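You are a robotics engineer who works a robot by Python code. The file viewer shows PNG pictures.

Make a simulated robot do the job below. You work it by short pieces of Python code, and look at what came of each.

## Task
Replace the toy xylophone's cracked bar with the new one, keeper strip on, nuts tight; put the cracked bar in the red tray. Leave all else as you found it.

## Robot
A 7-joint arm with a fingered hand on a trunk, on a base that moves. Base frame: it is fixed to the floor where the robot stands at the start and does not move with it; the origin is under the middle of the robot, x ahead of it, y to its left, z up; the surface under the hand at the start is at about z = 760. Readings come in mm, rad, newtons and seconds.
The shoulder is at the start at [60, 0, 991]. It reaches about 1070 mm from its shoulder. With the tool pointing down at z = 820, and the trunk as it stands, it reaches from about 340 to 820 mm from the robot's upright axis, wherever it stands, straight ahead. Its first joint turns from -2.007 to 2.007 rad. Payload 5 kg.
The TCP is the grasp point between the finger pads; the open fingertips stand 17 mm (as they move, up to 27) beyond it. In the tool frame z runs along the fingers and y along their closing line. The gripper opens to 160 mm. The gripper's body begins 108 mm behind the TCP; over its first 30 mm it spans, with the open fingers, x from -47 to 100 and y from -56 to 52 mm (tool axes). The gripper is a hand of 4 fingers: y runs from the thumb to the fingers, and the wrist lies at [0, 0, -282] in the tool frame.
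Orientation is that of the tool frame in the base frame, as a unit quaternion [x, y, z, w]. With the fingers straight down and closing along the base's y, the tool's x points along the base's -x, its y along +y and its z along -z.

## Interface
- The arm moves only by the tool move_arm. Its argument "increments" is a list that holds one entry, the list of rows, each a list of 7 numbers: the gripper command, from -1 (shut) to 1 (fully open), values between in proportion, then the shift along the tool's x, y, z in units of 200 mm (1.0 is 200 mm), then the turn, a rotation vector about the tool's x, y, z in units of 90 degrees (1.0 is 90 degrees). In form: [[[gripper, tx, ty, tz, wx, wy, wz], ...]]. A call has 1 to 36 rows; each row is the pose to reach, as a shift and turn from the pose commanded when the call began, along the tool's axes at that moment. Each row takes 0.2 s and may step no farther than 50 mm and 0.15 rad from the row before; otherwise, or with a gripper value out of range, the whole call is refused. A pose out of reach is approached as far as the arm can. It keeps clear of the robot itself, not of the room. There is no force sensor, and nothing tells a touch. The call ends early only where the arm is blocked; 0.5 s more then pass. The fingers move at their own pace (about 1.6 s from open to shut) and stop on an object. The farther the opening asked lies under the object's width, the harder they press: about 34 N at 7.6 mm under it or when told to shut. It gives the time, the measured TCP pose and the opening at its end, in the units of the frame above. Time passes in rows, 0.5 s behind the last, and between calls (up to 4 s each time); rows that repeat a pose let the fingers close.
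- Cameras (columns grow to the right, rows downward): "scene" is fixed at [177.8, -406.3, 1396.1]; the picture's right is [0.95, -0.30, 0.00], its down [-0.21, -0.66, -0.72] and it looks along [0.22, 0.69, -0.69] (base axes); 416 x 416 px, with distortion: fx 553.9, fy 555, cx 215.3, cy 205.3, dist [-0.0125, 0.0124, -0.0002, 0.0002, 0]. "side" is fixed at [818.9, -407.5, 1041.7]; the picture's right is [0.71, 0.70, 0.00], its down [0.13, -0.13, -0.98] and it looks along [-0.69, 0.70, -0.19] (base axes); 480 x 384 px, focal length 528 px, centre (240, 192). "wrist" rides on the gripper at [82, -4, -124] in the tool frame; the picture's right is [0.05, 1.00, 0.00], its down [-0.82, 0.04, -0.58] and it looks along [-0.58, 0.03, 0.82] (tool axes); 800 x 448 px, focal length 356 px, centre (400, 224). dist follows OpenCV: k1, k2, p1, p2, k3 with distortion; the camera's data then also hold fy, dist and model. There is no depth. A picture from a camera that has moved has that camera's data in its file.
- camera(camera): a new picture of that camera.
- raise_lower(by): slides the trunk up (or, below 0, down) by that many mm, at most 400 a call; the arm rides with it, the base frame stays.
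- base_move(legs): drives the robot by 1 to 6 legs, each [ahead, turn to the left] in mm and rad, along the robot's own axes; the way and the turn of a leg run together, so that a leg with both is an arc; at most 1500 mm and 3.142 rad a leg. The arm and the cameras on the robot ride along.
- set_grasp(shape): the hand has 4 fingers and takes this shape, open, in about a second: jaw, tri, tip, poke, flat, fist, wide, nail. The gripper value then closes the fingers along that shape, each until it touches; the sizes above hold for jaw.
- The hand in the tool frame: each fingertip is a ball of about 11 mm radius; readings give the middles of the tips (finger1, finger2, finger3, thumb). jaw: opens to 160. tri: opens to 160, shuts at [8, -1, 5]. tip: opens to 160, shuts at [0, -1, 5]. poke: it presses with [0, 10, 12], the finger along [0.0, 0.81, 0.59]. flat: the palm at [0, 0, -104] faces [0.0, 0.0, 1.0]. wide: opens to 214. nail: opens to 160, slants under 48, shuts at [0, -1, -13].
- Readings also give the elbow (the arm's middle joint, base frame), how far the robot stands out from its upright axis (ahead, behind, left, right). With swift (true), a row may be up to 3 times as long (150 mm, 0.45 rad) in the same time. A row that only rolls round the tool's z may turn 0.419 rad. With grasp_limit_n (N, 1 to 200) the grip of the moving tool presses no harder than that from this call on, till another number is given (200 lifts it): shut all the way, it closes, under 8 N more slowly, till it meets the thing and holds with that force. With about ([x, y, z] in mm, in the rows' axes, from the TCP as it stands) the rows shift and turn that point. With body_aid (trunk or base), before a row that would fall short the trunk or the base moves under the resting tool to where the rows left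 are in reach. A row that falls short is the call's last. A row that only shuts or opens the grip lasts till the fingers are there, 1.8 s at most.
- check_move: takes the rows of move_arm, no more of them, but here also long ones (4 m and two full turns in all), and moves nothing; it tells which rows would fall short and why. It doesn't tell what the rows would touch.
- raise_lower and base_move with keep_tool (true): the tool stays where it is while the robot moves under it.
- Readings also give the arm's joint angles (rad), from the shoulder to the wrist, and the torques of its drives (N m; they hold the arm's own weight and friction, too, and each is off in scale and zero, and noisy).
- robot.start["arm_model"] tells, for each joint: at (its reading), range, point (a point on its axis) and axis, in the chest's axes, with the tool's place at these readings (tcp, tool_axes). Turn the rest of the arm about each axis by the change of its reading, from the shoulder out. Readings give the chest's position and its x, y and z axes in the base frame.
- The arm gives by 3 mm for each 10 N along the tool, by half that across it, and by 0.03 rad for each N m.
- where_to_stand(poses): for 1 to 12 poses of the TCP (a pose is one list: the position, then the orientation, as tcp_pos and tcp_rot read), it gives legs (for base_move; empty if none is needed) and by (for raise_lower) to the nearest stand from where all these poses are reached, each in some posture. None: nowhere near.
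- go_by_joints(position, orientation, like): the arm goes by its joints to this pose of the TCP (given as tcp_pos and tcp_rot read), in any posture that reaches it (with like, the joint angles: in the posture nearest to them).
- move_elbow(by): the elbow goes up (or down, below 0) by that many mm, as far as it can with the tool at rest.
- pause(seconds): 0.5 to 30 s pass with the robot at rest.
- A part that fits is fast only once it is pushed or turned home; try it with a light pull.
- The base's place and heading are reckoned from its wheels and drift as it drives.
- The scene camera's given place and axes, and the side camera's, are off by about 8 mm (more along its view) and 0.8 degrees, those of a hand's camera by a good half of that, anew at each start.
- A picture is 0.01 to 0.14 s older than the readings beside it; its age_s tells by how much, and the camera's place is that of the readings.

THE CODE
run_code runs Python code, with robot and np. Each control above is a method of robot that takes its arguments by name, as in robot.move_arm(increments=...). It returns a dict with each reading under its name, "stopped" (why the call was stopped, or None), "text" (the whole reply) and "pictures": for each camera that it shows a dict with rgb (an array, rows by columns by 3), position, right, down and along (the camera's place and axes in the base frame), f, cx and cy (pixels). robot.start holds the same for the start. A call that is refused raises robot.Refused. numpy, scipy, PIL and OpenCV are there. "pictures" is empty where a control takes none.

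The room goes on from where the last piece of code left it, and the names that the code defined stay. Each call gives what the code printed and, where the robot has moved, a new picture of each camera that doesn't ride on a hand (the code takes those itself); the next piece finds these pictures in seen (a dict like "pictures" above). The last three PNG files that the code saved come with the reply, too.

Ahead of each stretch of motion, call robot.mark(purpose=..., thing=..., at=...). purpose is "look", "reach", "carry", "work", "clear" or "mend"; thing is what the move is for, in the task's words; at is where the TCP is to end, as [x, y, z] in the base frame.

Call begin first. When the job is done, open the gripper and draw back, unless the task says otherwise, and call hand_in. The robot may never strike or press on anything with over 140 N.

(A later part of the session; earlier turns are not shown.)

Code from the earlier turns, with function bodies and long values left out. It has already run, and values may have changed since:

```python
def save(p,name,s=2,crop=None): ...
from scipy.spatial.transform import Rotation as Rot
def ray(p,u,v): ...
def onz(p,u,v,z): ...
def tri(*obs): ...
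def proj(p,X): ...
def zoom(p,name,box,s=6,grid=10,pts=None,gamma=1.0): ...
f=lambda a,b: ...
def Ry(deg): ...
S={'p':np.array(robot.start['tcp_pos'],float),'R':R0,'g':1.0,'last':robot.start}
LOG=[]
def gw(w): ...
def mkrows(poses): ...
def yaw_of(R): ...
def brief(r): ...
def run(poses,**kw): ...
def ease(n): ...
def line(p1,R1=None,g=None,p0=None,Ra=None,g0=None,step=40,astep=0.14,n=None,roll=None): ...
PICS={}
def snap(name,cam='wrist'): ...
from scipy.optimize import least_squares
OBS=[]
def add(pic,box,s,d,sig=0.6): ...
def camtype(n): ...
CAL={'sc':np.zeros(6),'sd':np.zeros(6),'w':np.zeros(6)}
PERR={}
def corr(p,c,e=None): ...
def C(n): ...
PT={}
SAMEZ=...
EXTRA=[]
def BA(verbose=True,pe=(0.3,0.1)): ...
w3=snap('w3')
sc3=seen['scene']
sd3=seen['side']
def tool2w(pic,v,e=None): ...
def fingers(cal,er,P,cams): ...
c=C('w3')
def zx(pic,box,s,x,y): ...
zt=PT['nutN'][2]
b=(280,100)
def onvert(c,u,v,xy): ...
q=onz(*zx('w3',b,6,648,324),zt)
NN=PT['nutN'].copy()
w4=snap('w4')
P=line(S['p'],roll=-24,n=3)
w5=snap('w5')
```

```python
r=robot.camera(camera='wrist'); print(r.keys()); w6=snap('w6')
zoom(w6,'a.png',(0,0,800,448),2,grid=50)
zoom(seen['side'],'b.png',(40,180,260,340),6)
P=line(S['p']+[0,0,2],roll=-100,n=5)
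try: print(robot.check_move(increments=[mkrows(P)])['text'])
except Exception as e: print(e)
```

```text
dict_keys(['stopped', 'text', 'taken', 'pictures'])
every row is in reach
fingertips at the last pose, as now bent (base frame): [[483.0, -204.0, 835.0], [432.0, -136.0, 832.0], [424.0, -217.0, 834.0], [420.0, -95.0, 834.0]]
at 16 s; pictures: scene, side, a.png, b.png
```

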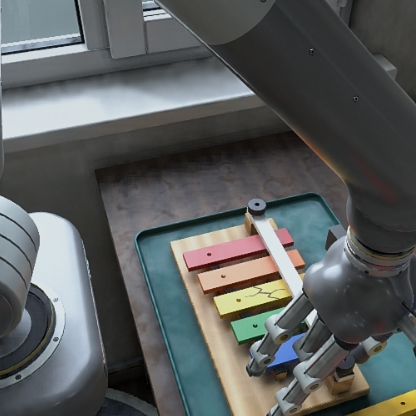

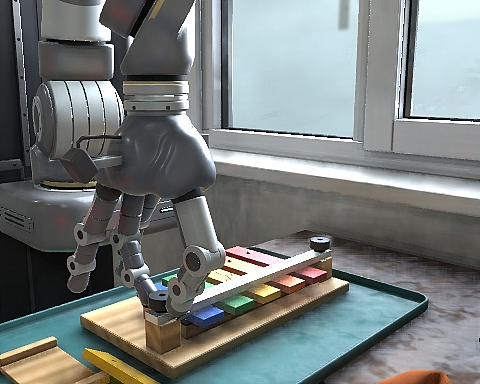

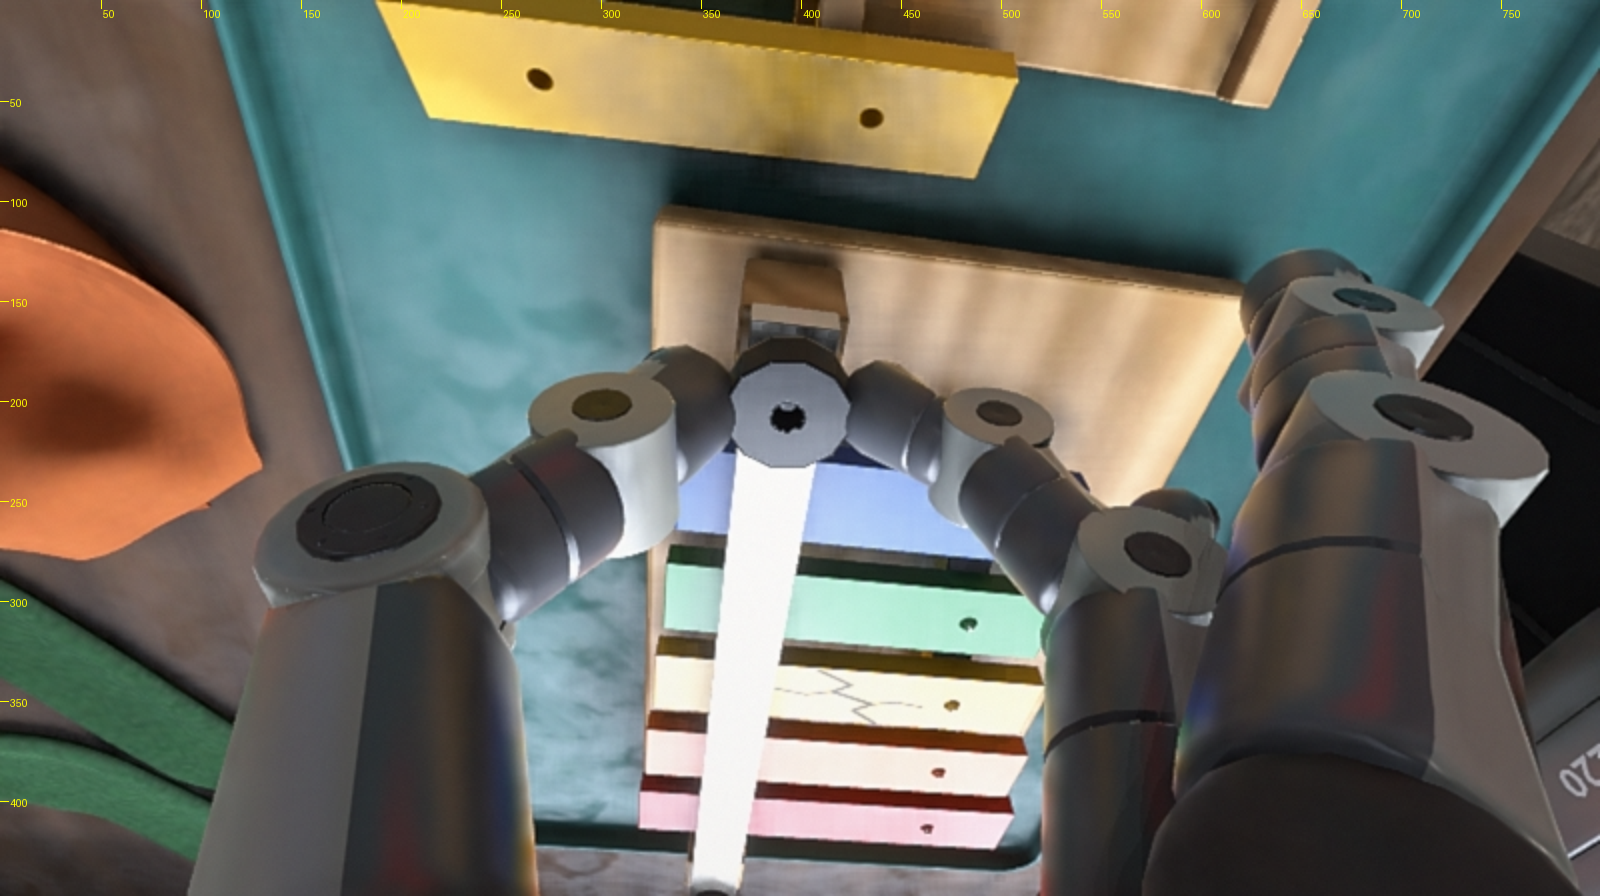

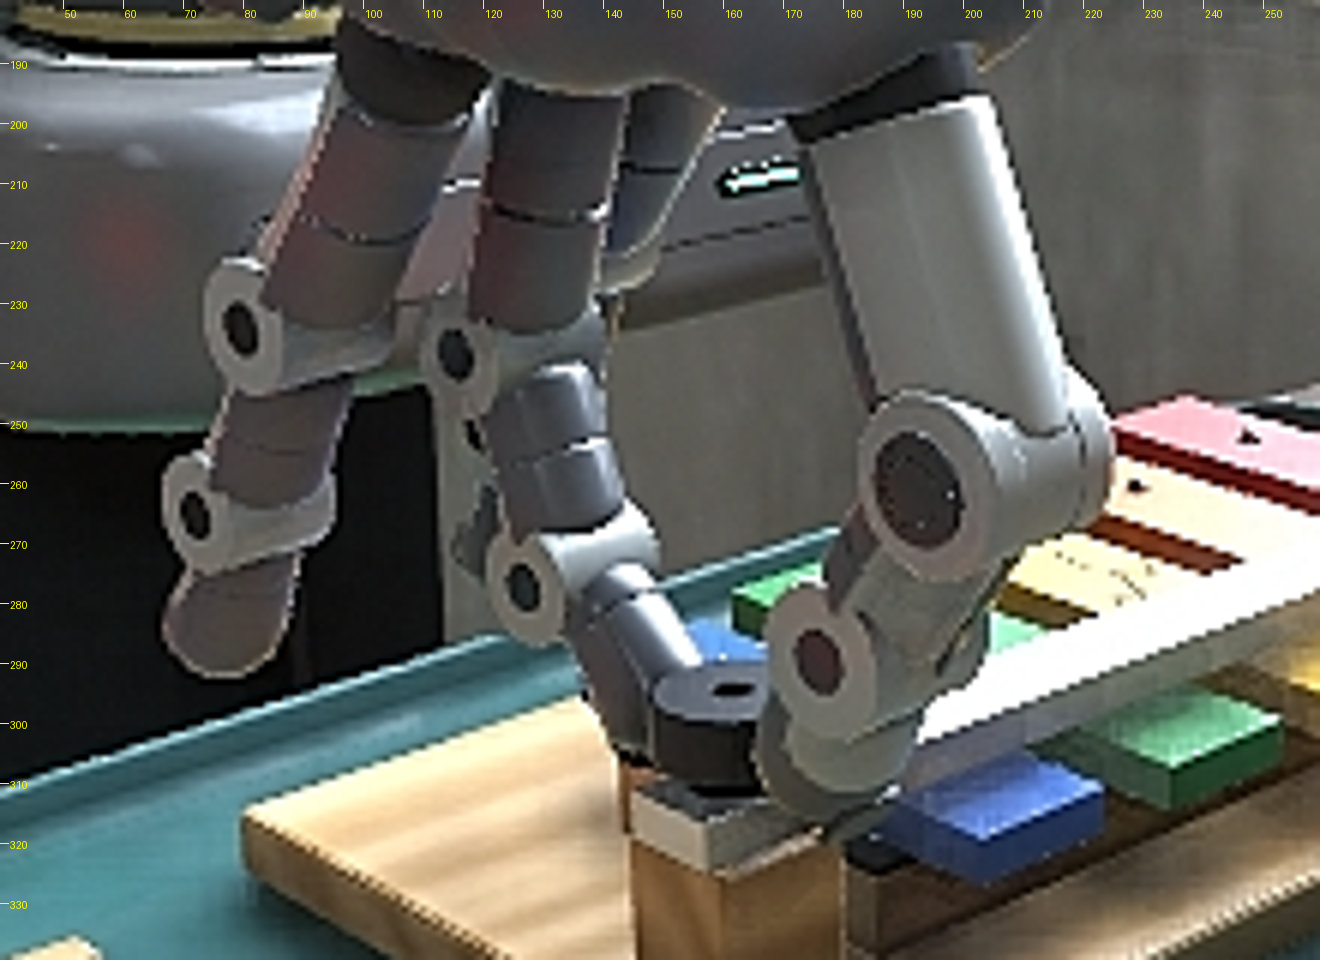

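```python
def rollrows(deg,dz=0,g=None,amax=0.40,dxy=(0,0)):
    n=int(np.ceil(abs(np.radians(deg))/amax/0.75)) if abs(np.radians(deg))>3*amax else max(1,int(np.ceil(abs(np.radians(deg))/amax)))
    g=S['g'] if g is None else g
    rows=[];poses=[]
    for s in ease(n):
        d=S['R'].inv().apply(np.array([dxy[0],dxy[1],dz])*s)/200
        rows.append([float(g),*map(float,d),0.,0.,float(deg*s/90)])
    return rows,(S['p']+[dxy[0],dxy[1],dz],S['R']*Rot.from_rotvec([0,0,np.radians(deg)]),g)
def runrows(rows,end,**kw):
    r=robot.move_arm(increments=[rows],**kw)
    S['p'],S['R'],S['g']=np.array(end[0],float),end[1],end[2];S['last']=r
    LOG.append((S['p'].copy(),S['R'],{k:v for k,v in r.items() if k!='pictures'}))
    brief(r)
    if r['stopped']: print(r['text'])
    return r
rows,end=rollrows(-308,1.5)
print(len(rows))
try:
    r=runrows(rows,end,grasp_limit_n=200);S['yaw']-=308
except robot.Refused as e: print('refused',e)
w7=snap('w7')
zoom(w7,'a.png',(0,0,800,448),2,grid=50,pts=[proj(C('w7'),v) for v in PT.values()])
```

```text
18
t 20.3 stop None pos [426.1, -117.3, 838.4] err [-0.6 -0.4 -0.1] rot err deg [0.0, 0.0, -0.16] w 0.0
   q [0.569, 0.108, 0.272, 2.257, -0.281, 0.908, -2.848] tau [0.42, -12.68, 0.09, -7.71, 0.01, 0.22, 0.54] tips [[29.7, 95.4, 3.7], [0.2, 7.1, 5.7], [-29.7, 93.4, 5.2], [0.1, -9.0, 3.4]]
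at 20 s; pictures: scene, side, a.png
```

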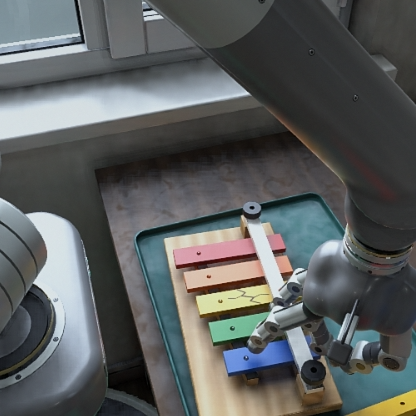

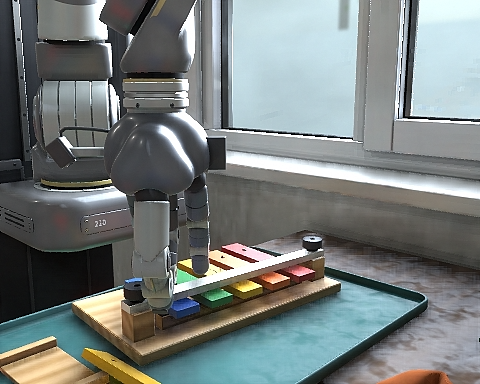

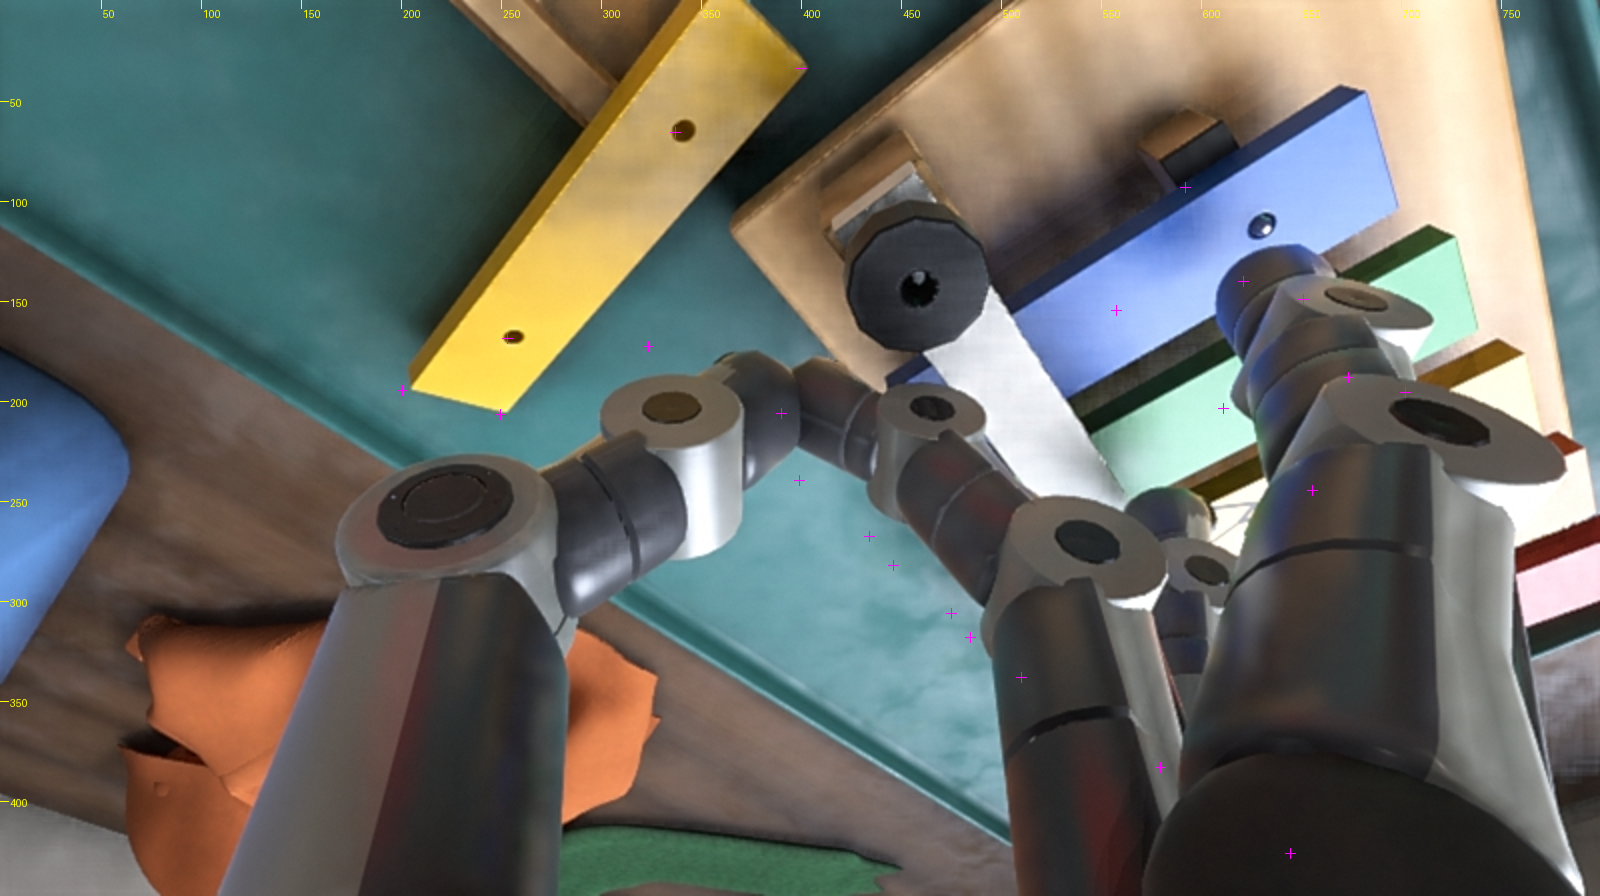

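```python
PICS['sc7']=seen['scene'];PICS['sd7']=seen['side']
zoom(w7,'a.png',(350,20,580,210),6)
zoom(w7,'b.png',(560,20,800,260),5)
zoom(w7,'c.png',(190,0,420,220),5)
```

```text
at 20 s; pictures: a.png, b.png, c.png
```

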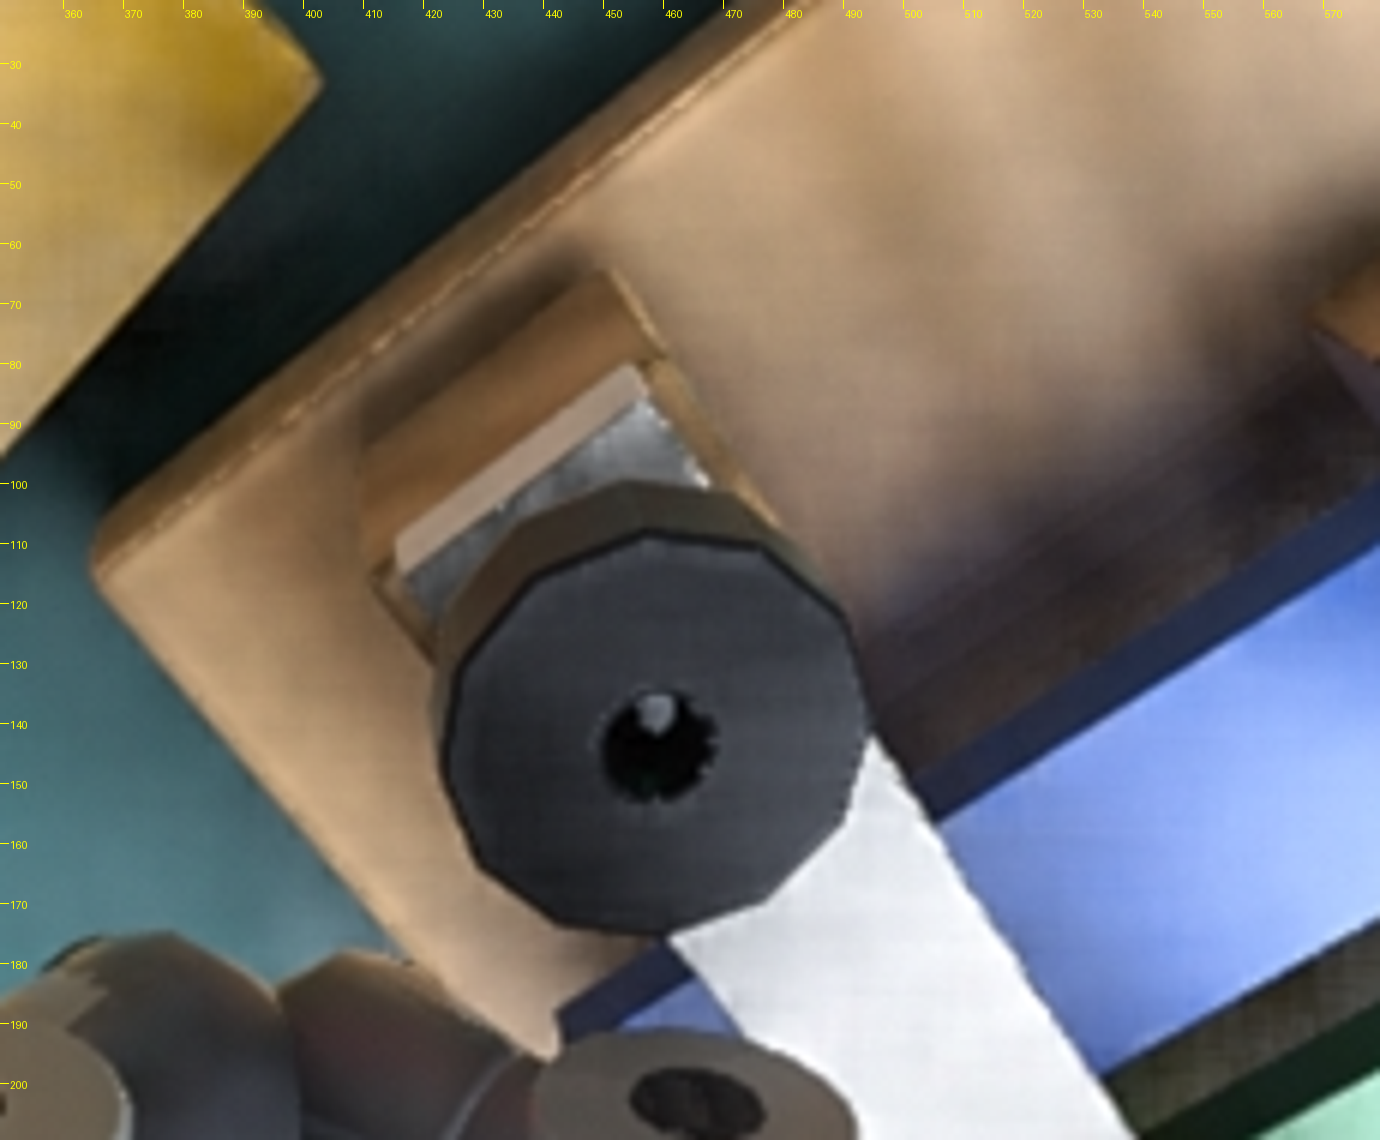

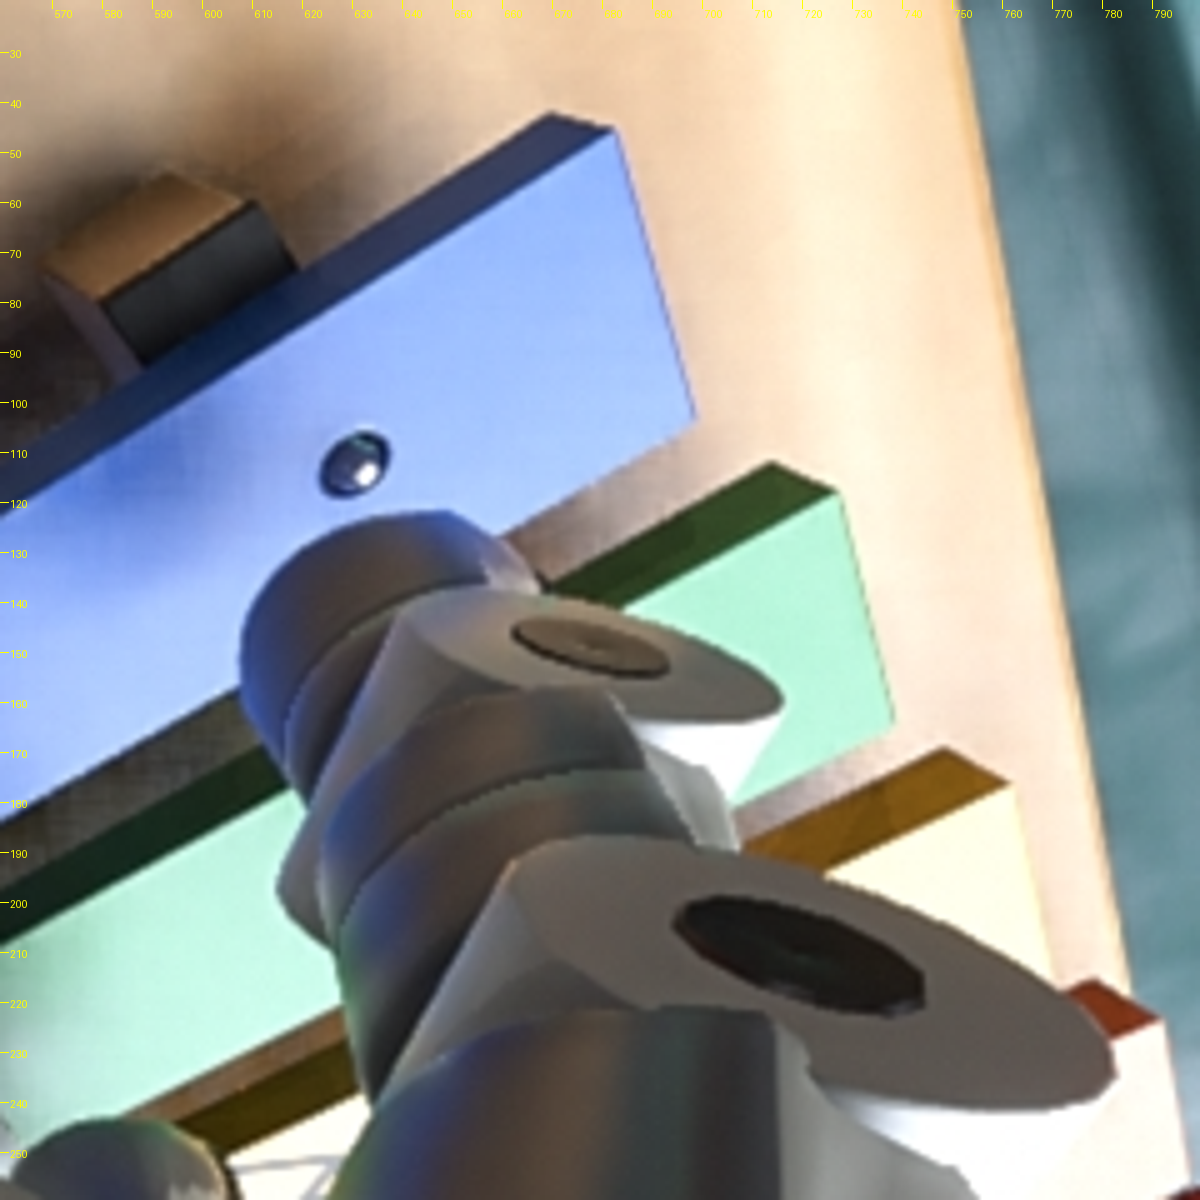

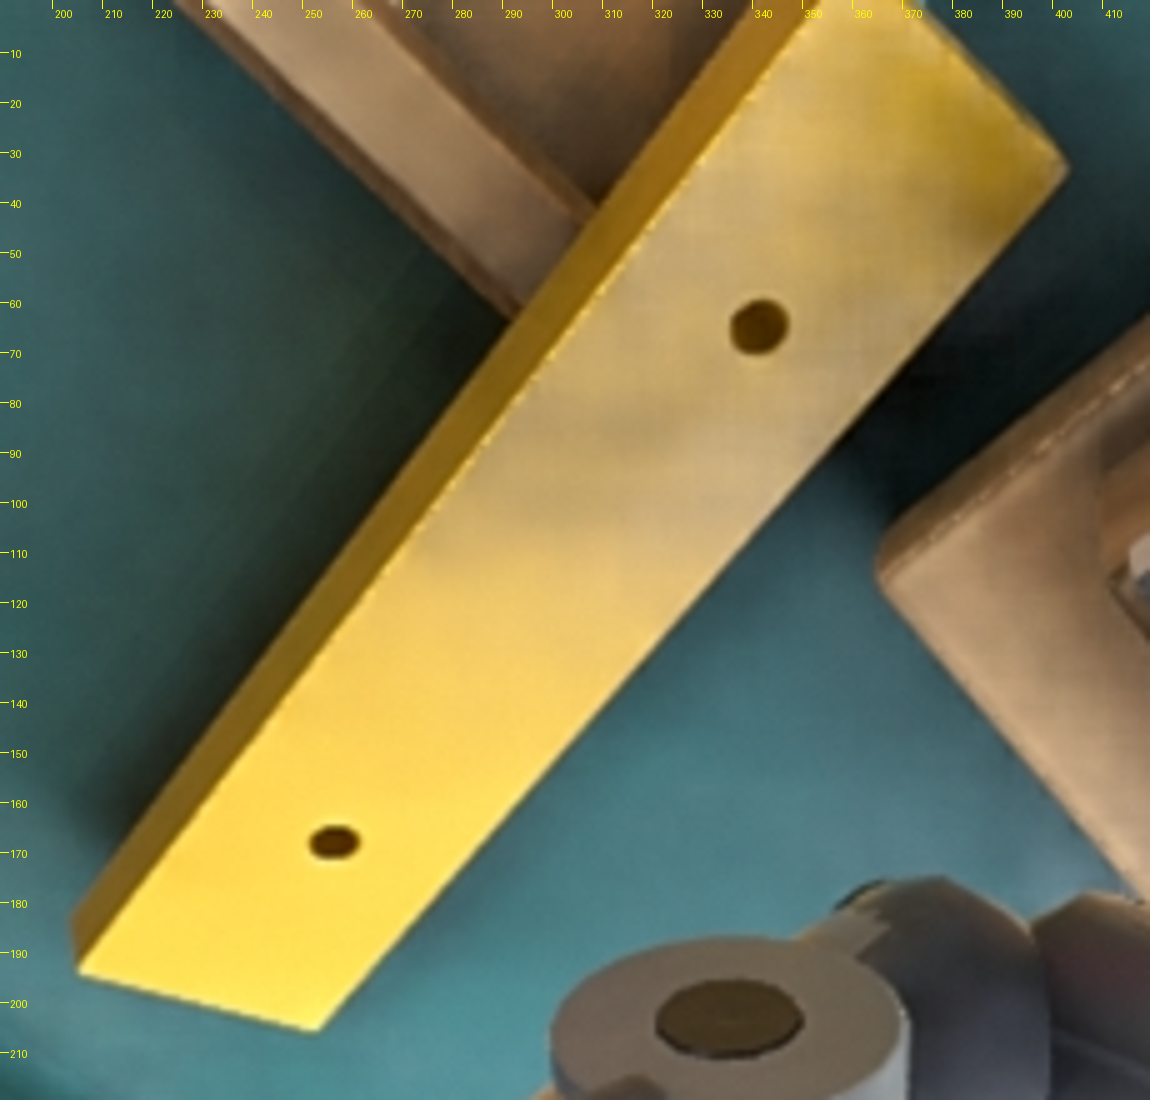

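```python
zoom(w5,'a.png',(180,0,520,240),4.5)
zoom(PICS['sd7'],'b.png',(60,225,350,375),5)
zoom(PICS['sc7'],'c.png',(150,190,360,416),5)
```

```text
at 20 s; pictures: a.png, b.png, c.png
```

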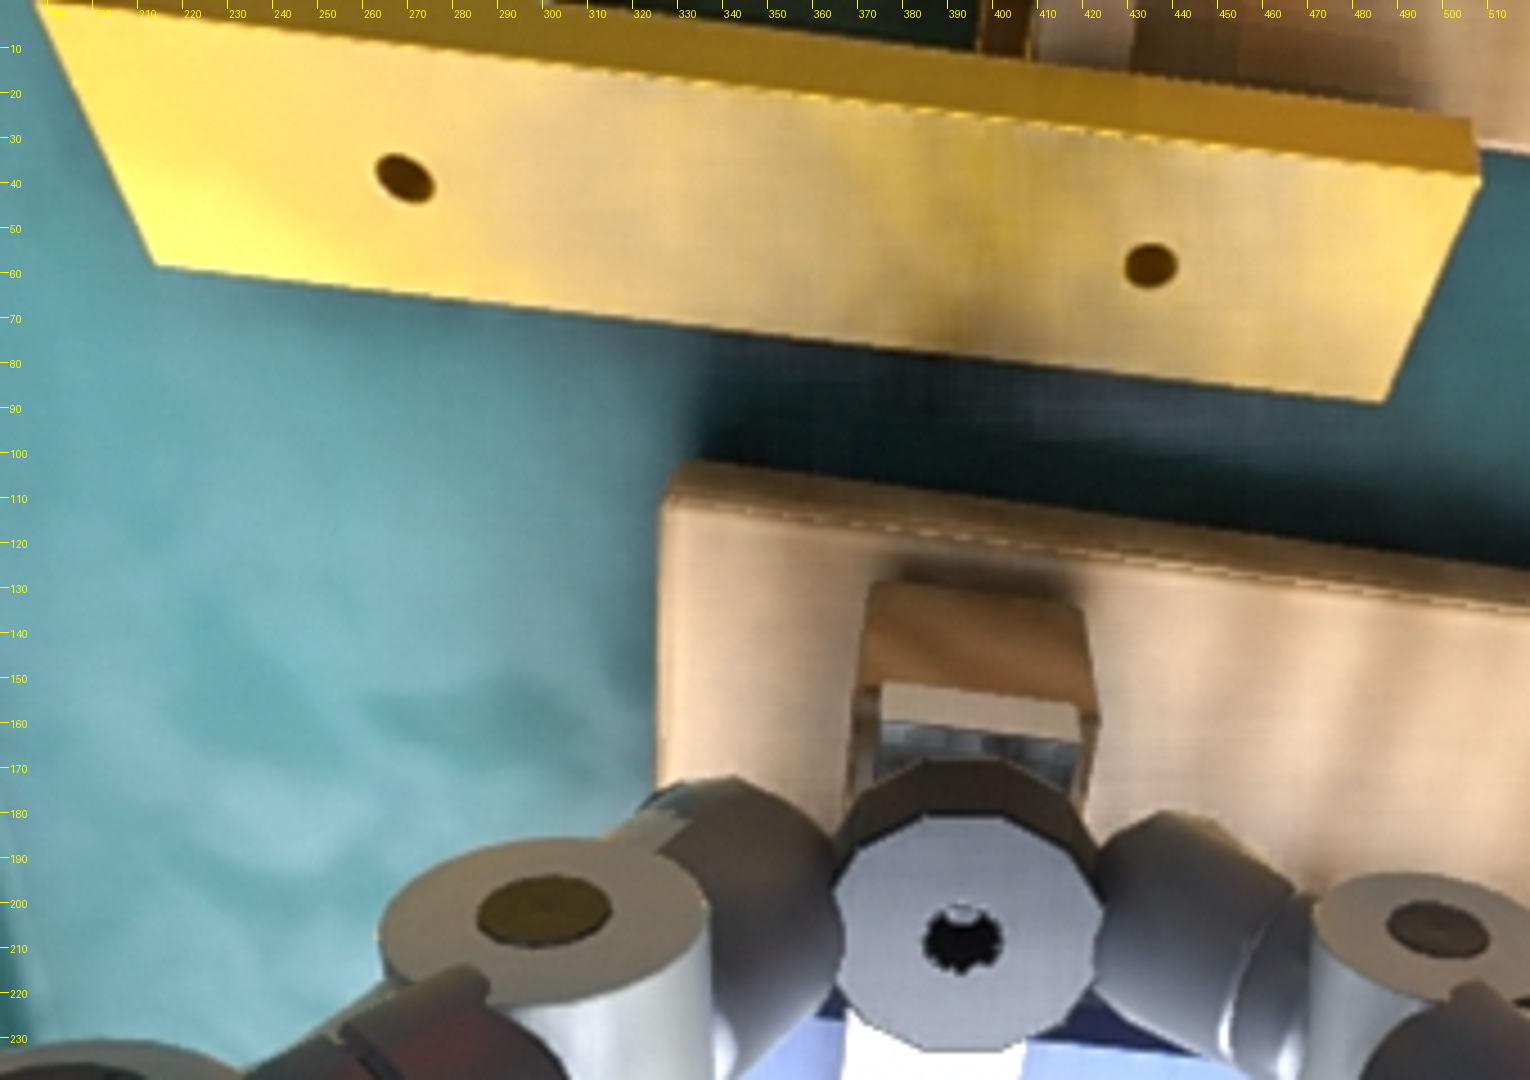

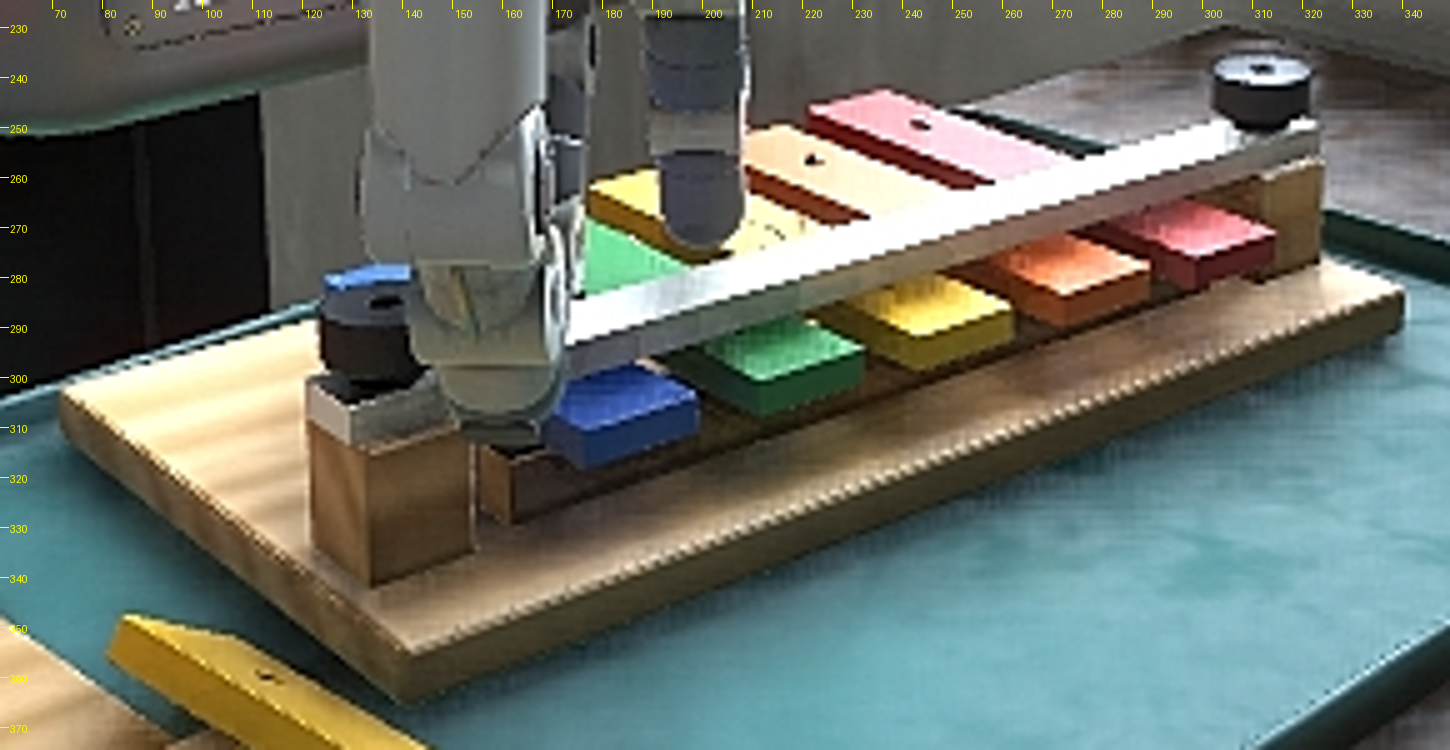

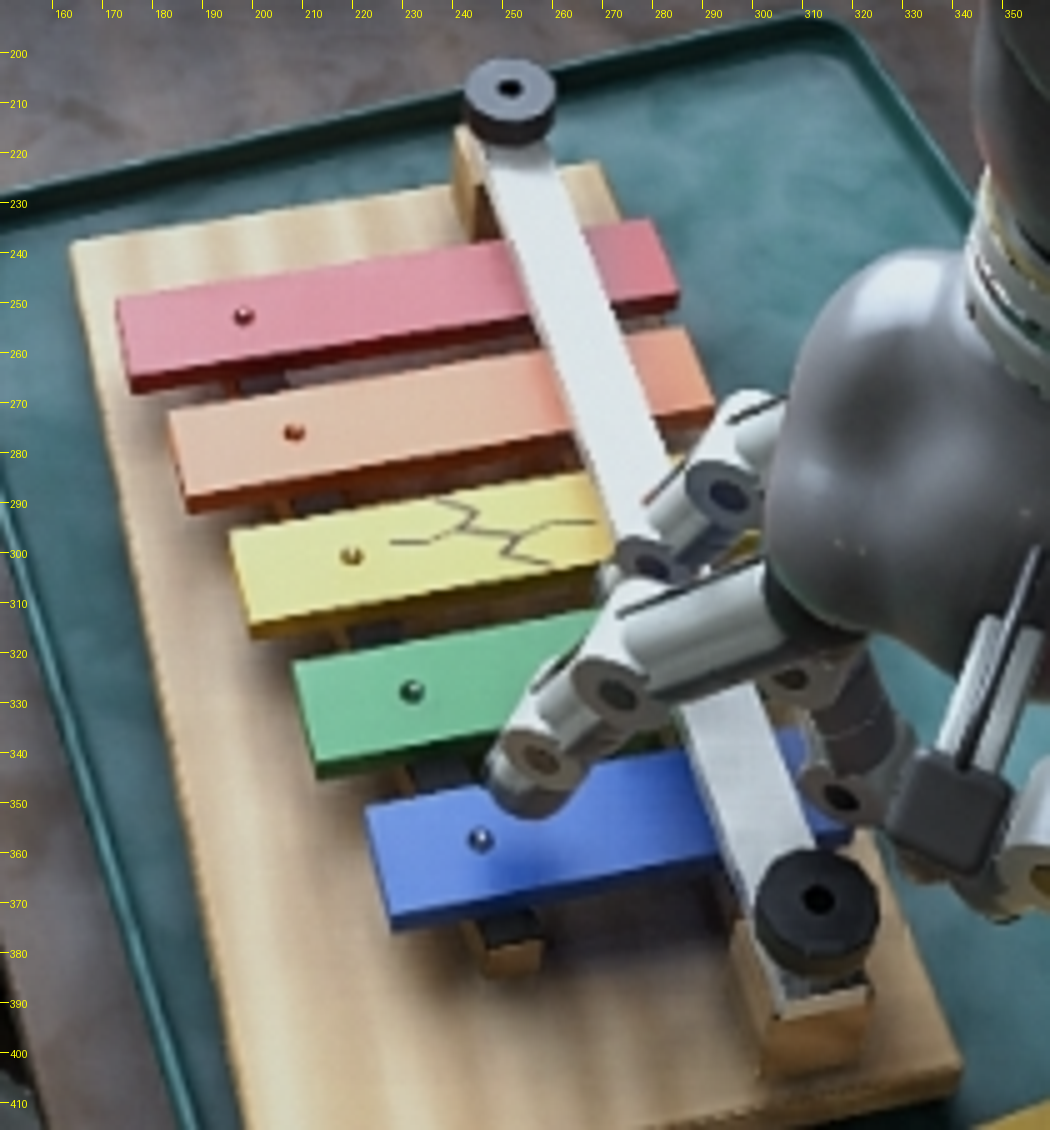

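```python
add('w5',(180,0),4.5,dict(n_pp=(155,265),n_mp=(1384,404),n_mm=(1482,179),nh_p=(405,178),nh_m=(1151,265),base_pm=(663,505),nutN=(965,936),S_pm=(881,719),S_mm=(1079,742)))
add('w3',(280,100),6,dict(S_pm=(537,273),S_mm=(760,214)))
add('sd0',(0,260),6,dict(S_pm=(943,343),S_mm=(872,308)))
add('w7',(350,20),6,dict(base_pm=(92,578),S_pm=(398,574),S_mm=(646,396)))
add('w7',(560,20),5,dict(Bmm=(616,128),Bmp=(696,418),pinB=(356,464),Gmm=(839,491),Gmp=(895,721),Ymm=(1011,783)))
add('w7',(190,0),5,dict(n_mp=(1070,169),nh_m=(759,327),nh_p=(334,842),n_pm=(78,971),n_pp=(318,1031)))
add('sd7',(60,225),5,dict(nutF=(1262,67),base_pm=(410,657),base_mm=(61,394),base_pp=(1403,289),Bpm=(584,428),Bpp=(697,393),Gpm=(763,381),Gpp=(863,348),Ypm=(919,337),Ypp=(1013,308),Ymm=(588,184),S_pm=(351,409),S_mm=(306,379)))
add('sc7',(150,190),5,dict(nutF=(510,89),pinY=(351,556),pinG=(412,691),pinB=(481,839),Ymm=(248,623),Gmp=(293,662),Gmm=(313,764),Bmp=(365,806),Bmm=(390,917),base_pm=(961,1058),base_pp=(598,163)))
EP={'w7':1,'sd7':1,'sc7':1}
XP={0:np.zeros(3)}; XC=np.array([426.5,-116.8,0])
def isx(n): return not n.startswith('n_') and not n.startswith('nh_') and not n.startswith('tab') and not n.startswith('fix')
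def XT(X,e):
    if not isinstance(e,np.ndarray): e=XP[e]
    return Rot.from_rotvec([0,0,np.radians(e[2])]).apply(np.array(X,float)-XC)+XC+[e[0],e[1],0]
def BA(verbose=True,pe=(0.4,0.15),show=None):
    names=sorted({o[1] for o in OBS}); 
    names=[n for n in names if len({o[0] for o in OBS if o[1]==n})>=2]
    obs=[o for o in OBS if o[1] in names]
    wp=sorted({o[0] for o in obs if camtype(o[0])=='w'})
    eps=sorted({EP.get(o[0],0) for o in obs}-{0})
    for e in eps:
        if e not in XP: XP[e]=XP[max(k for k in XP)].copy()
    def init(n):
        oo=[o for o in obs if o[1]==n]
        if not isx(n): return tri(*[(C(o[0]),o[2],o[3]) for o in oo])[0]
        e=max({EP.get(o[0],0) for o in oo},key=lambda e:sum(EP.get(o[0],0)==e for o in oo))
        o2=[o for o in oo if EP.get(o[0],0)==e]
        X=tri(*[(C(o[0]),o[2],o[3]) for o in o2])[0] if len(o2)>1 else onz(C(o2[0][0]),o2[0][2],o2[0][3],810)
        return XTi(X,e)
    X0=[PT[n] if n in PT else init(n) for n in names]
    x0=np.concatenate([CAL['sc'],CAL['sd'],CAL['w'],np.ravel([PERR.get(n,np.zeros(6)) for n in wp]),np.ravel([XP[e] for e in eps]),np.ravel(X0)])
    k0=18+6*len(wp);k=k0+3*len(eps)
    def unpack(x):
        cal={'sc':x[:6],'sd':x[6:12],'w':x[12:18]}
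        er={n:x[18+6*i:24+6*i] for i,n in enumerate(wp)}
        xp={e:x[k0+3*i:k0+3*i+3] for i,e in enumerate(eps)};xp[0]=np.zeros(3)
        P={n:x[k+3*i:k+3*i+3] for i,n in enumerate(names)}
        return cal,er,xp,P
    pics=sorted({o[0] for o in obs}); obs=[o for n in pics for o in obs if o[0]==n]
    idx={n:i for i,n in enumerate(names)}
    G={n:(np.array([idx[o[1]] for o in obs if o[0]==n]),np.array([isx(o[1]) for o in obs if o[0]==n]),np.array([o[2:5] for o in obs if o[0]==n])) for n in pics}
    def res(x):
        cal,er,xp,P=unpack(x); A=x[k:].reshape(-1,3)
        r=[];cams={}
        for n in pics:
            cams[n]=corr(PICS[n],cal[camtype(n)],er.get(n)); ii,m,uv=G[n]
            W=np.where(m[:,None],XT(A[ii],xp[EP.get(n,0)]),A[ii])
            r.append(((proj(cams[n],W).T-uv[:,:2])/uv[:,2:3]).ravel())
        r+= [cal['sc']/[8,8,14,.8,.8,.8],cal['sd']/[8,8,14,.8,.8,.8],cal['w']/[4,4,6,.5,.5,.5]]
        r+= [e/([pe[0]]*3+[pe[1]]*3) for e in er.values()]
        for g in SAMEZ:
            z=np.array([P[n][2] for n in g if n in P]); r.append((z-z.mean())/0.3)
        for fn in EXTRA: r.append(np.atleast_1d(fn(cal,er,P,cams)))
        return np.concatenate(r)
    s=least_squares(res,x0,loss='soft_l1',f_scale=2,x_scale='jac')
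    cal,er,xp,P=unpack(s.x); CAL.update(cal);PERR.update(er);PT.update(P);XP.update(xp)
    cov=np.linalg.inv(s.jac.T@s.jac); sd=np.sqrt(np.diag(cov))
    if verbose:
        for i,c in enumerate(['sc','sd','w']): print(c,np.round(CAL[c],2).tolist(),'sd',np.round(sd[6*i:6*i+6],2).tolist())
        for i,e in enumerate(eps): print('epoch',e,np.round(XP[e],2).tolist(),np.round(sd[k0+3*i:k0+3*i+3],2).tolist())
        for i,n in enumerate(names):
            if show is None or n in show: print(n,P[n],sd[k+3*i:k+3*i+3])
        rr=res(s.x)[:2*len(obs)].reshape(-1,2)
        print('rms',np.sqrt((rr**2).mean()),[(o[0],o[1],np.round(a*o[4],1).tolist()) for o,a in zip(obs,rr) if np.abs(a).max()>2])
        print({k:np.round(v,2).tolist() for k,v in list(PERR.items())[-4:]})
def XTi(X,e):
    e=XP[e]; return Rot.from_rotvec([0,0,-np.radians(e[2])]).apply(np.array(X,float)-XC-[e[0],e[1],0])+XC
XP[1]=np.array([-38,-8,-6.])
BA()
N1=XT(PT['nutN'],1);print(N1)
print('nut top now',onvert(*zx('w7',(350,20),6,660,738),N1),onvert(*zx('sd7',(60,225),5,386,301),N1),onvert(*zx('sc7',(150,190),5,818,899),N1))
V=[(650,536),(762,551),(838,618),(868,718),(846,822),(768,902),(660,936),(556,926),(479,865),(448,768),(464,664),(541,579)]
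for z in (835,836,837):
    Q=np.array([onz(*zx('w7',(350,20),6,*v),z) for v in V]);print(z,Q.mean(0),np.linalg.norm(Q-Q.mean(0),axis=1).mean(),np.degrees(np.arctan2(*(Q-Q.mean(0))[:,1::-1].T))%30)
# nail
c=C('sd7');p=PICS['w7']
T=lambda v:p['tcp']+p['rot'].apply(v)
for v in ([0,-9,3.4],[0,-9,16.4],[0,-15,19],[0,-20,19],[0,-10,21]): print(v,(proj(c,T(v))+.5-[60,225])*5)
```

```text
sc [2.32, -7.89, 10.17, 0.43, 0.15, -0.31] sd [3.58, 2.86, 2.59, 0.21, 0.29, 0.23]
sd [2.34, 5.91, -10.4, -0.71, -0.05, -0.09] sd [2.52, 1.93, 2.05, 0.15, 0.26, 0.13]
w [1.49, 0.69, -1.04, -0.08, 0.34, 0.23] sd [0.65, 0.7, 0.91, 0.11, 0.17, 0.19]
epoch 1 [-38.21, -3.28, -6.23] [0.26, 0.25, 0.1]
Bmm [335.9 -85.8 805.3] [0.5 0.5 1.1]
Bmp [335.7 -56.7 805.5] [0.5 0.5 1.1]
Bpm [450.9 -84.5 805.4] [0.3 0.4 1.1]
Bpp [450.3 -54.8 805.3] [0.4 0.4 1.1]
Gmm [326.8 -42.3 805.4] [0.6 0.6 1.1]
Gmp [326.4 -13.2 805.4] [0.6 0.6 1.1]
Gpm [452.7 -40.5 805.3] [0.4 0.4 1.1]
Gpp [452.1 -10.9 805.4] [0.5 0.4 1.1]
S_mm [ 416.7 -130.6  818.1] [0.4 0.4 1.2]
S_pm [ 436.4 -130.6  818.4] [0.4 0.4 1.2]
Ymm [317.9   1.3 805.4] [0.7 0.7 1.1]
Ypm [454.5   3.  805.3] [0.5 0.5 1.1]
Ypp [453.9  32.9 805.4] [0.6 0.5 1.1]
base_mm [ 296.1 -137.3  777.7] [0.7 0.7 1.2]
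base_pm [ 463.9 -134.4  778. ] [0.4 0.4 1.2]
base_pp [458.2 170.8 777.8] [1.1 1.2 1.2]
n_mm [ 384.6 -181.2  785.6] [0.6 0.6 1.3]
n_mp [ 383.6 -155.7  770.6] [0.5 0.5 1.3]
n_pm [ 522.2 -175.1  785.3] [0.7 0.6 1.3]
n_pp [ 521.1 -149.3  770. ] [0.6 0.5 1.3]
nh_m [ 414.3 -167.2  777.8] [0.5 0.4 1.3]
nh_p [ 491.4 -163.7  777.8] [0.5 0.5 1.2]
nutF [422.2 151.9 834.4] [1.  1.1 1.1]
nutN [ 426.2 -116.9  834.3] [0.3 0.4 1.1]
pinB [361.  -70.9 806.1] [0.5 0.5 1.2]
pinG [354.1 -27.2 806.4] [0.6 0.5 1.2]
pinY [347.4  16.5 806.3] [0.7 0.6 1.2]
tab [210.5 396.6 757.7] [2.7 3.7 2.2]
rms 0.5501018304673518 [('sd7', 'base_pm', [-0.3, -1.5]), ('w2', 'base_pm', [-1.3, -0.7])]
{'w2': [-0.15, 0.09, 0.65, 0.04, 0.13, 0.07], 'w3': [-0.54, -0.31, -0.81, -0.0, 0.12, -0.03], 'w5': [0.03, 1.05, -0.04, 0.06, -0.1, -0.0], 'w7': [0.37, -0.78, 0.38, -0.09, -0.05, 0.0]}
[ 388.  -120.1  834.3]
nut top now [ 388.2 -120.2  834.6] [ 388.1 -120.   834.9] [ 388.3 -120.4  835.4]
835 [ 388.6 -120.1  835. ] 13.543836241744593 [24.  24.3 25.7 25.1 24.9 24.8 23.6 23.6 24.2 23.3 23.5 23.8]
836 [ 388.5 -120.5  836. ] 13.438320101234915 [24.  24.3 25.7 25.1 24.9 24.8 23.6 23.6 24.2 23.3 23.5 23.8]
837 [ 388.3 -120.9  837. ] 13.332803960725258 [24.  24.3 25.7 25.1 24.9 24.8 23.6 23.6 24.2 23.3 23.5 23.8]
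[0, -9, 3.4] [500.6 364.7]
[0, -9, 16.4] [502.5 427. ]
[0, -15, 19] [498.  452.4]
[0, -20, 19] [493.9 463.5]
[0, -10, 21] [502.3 451.1]
at 20 s; pictures: none, as the robot has not moved
```

```python
def ypath(way,step=40,astep=0.38,minrows=1):
    """way: list of (pos,yaw,g[,n]); tool stays vertical; returns list of (pos,yaw,g)"""
    out=[];p0,y0,g0=S['p'].copy(),S['yaw'],S['g']
    for w in way:
        p1=p0 if w[0] is None else np.array(w[0],float);y1=y0 if w[1] is None else w[1];g1=g0 if w[2] is None else w[2]
        m=max(np.linalg.norm(p1-p0)/step,abs(np.radians(y1-y0))/astep,1e-6)
        n=w[3] if len(w)>3 else (int(np.ceil(m)) if m<=3 else int(np.ceil(m/0.75)))
        out+=[(p0+(p1-p0)*s,y0+(y1-y0)*s,g0+(g1-g0)*s) for s in ease(n)]
        p0,y0,g0=p1,y1,g1
    return out
def yrows(path):
    return [[float(g),*map(float,S['R'].inv().apply(p-S['p'])/200),0.,0.,float((y-S['yaw'])/90)] for p,y,g in path]
def ygo(path,check=True,**kw):
    rows=yrows(path)
    if check:
        t=robot.check_move(increments=[rows])['text']
        if not t.startswith('every row'): print(t); raise RuntimeError('not in reach')
    p,y,g=path[-1]
    r=runrows(rows,(p,Ry(y),g),**kw);S['yaw']=y
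    return r
print(S['yaw'],yaw_of(S['R']))
robot.mark(purpose='mend',thing='near nut',at=[388,-120,860])
path=ypath([([426.7,-116.9,860],None,gw(12),2),([388.2,-120.1,860],290.8,gw(46))])
try: r=ygo(path)
except robot.Refused as e:
    print('refused',e); r=ygo(path,swift=True)
w8=snap('w8');PICS['sd8']=snap('sd8','side')
zoom(w8,'a.png',(0,0,800,448),2,grid=50,pts=[proj(C('w8'),XT(v,1) if isx(k) else v) for k,v in PT.items()])
```

```text
-44 -44.00000000000002
refused row 7 steps farther than a row can; nothing moved
t 25.4 stop None pos [388.8, -119.7, 858.8] err [ 0.6  0.4 -1.2] rot err deg [0.07, -0.09, 0.14] w 44.7
   q [0.419, -0.016, 0.065, 2.334, -0.251, 0.96, 2.896] tau [0.33, -9.89, 0.03, -8.32, -0.02, 0.17, 0.46] tips [[29.7, 123.5, -14.2], [0.1, 34.8, 7.3], [-30.0, 124.1, -14.6], [0.0, -34.8, 4.1]]
at 25 s; pictures: scene, side, a.png
```

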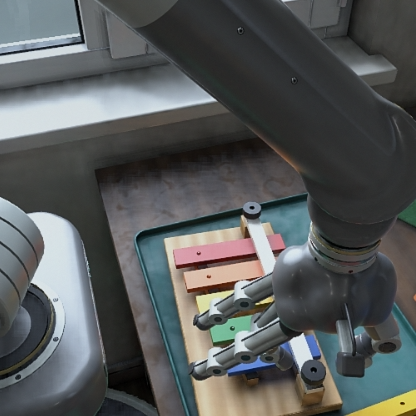

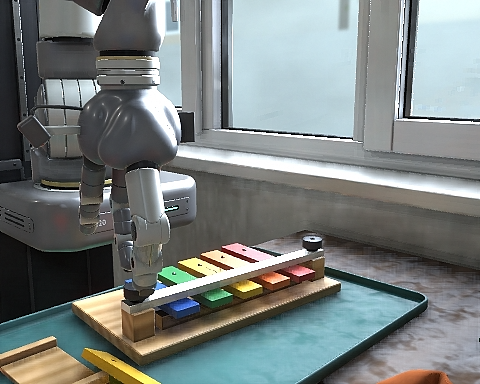

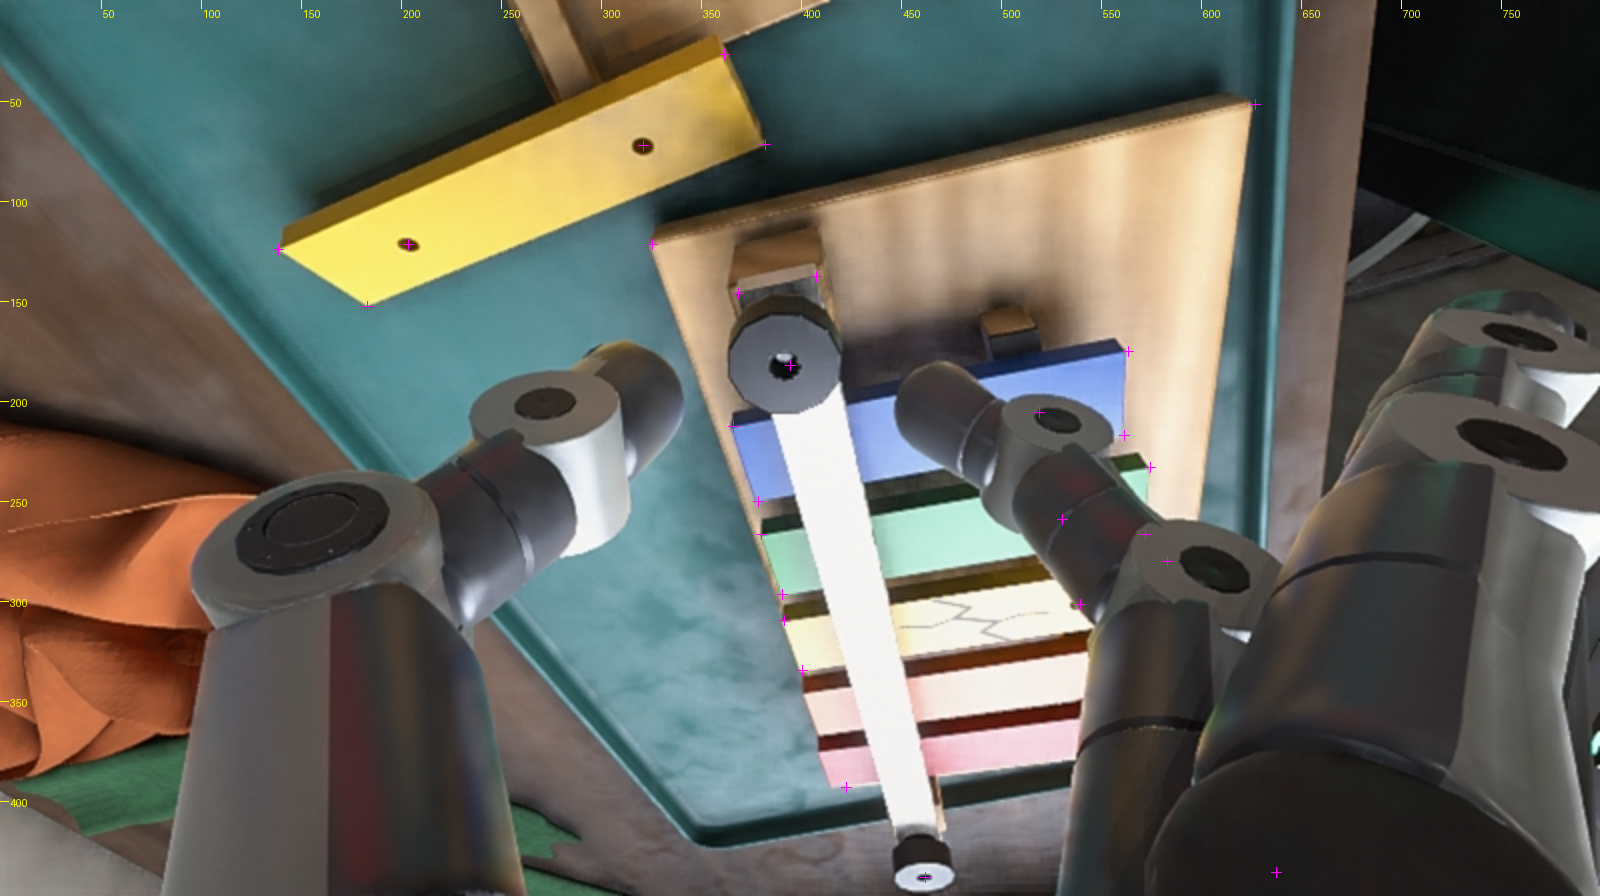

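```python
r=ygo(ypath([([388.6,-120.3,839.6],None,gw(38),3),(None,None,-1,1)]),grasp_limit_n=20)
w9=snap('w9')
robot.mark(purpose='mend',thing='xylophone',at=[425,-117,839.6])
r=ygo(ypath([([425,-117.3,839.6],None,None,7)]))
w10=snap('w10')
zoom(w9,'a.png',(250,110,550,290),4);zoom(w10,'b.png',(250,110,550,290),4)
```

```text
t 27.7 stop None pos [387.6, -121.8, 839.4] err [-1.  -1.5 -0.2] rot err deg [-0.0, -0.0, 0.14] w 22.7
   q [0.417, 0.023, 0.063, 2.353, -0.234, 0.894, 2.913] tau [0.46, -10.65, -0.23, -7.93, -0.08, 0.42, 0.5] tips [[29.4, 110.8, -3.2], [-0.3, 20.6, 6.5], [-30.0, 108.5, -2.5], [-0.4, -23.5, 4.4]]
t 29.4 stop None pos [424.8, -116.3, 839.5] err [-0.2  1.  -0.1] rot err deg [-0.19, -0.13, 0.07] w 22.6
   q [0.387, 0.101, 0.079, 2.258, -0.251, 0.916, 2.96] tau [-0.14, -13.07, 0.48, -9.49, 0.24, -0.62, 0.53] tips [[30.0, 100.7, 2.6], [0.7, 21.0, 6.1], [-29.9, 108.2, -1.1], [0.3, -22.6, 3.4]]
at 29 s; pictures: scene, side, a.png, b.png
```

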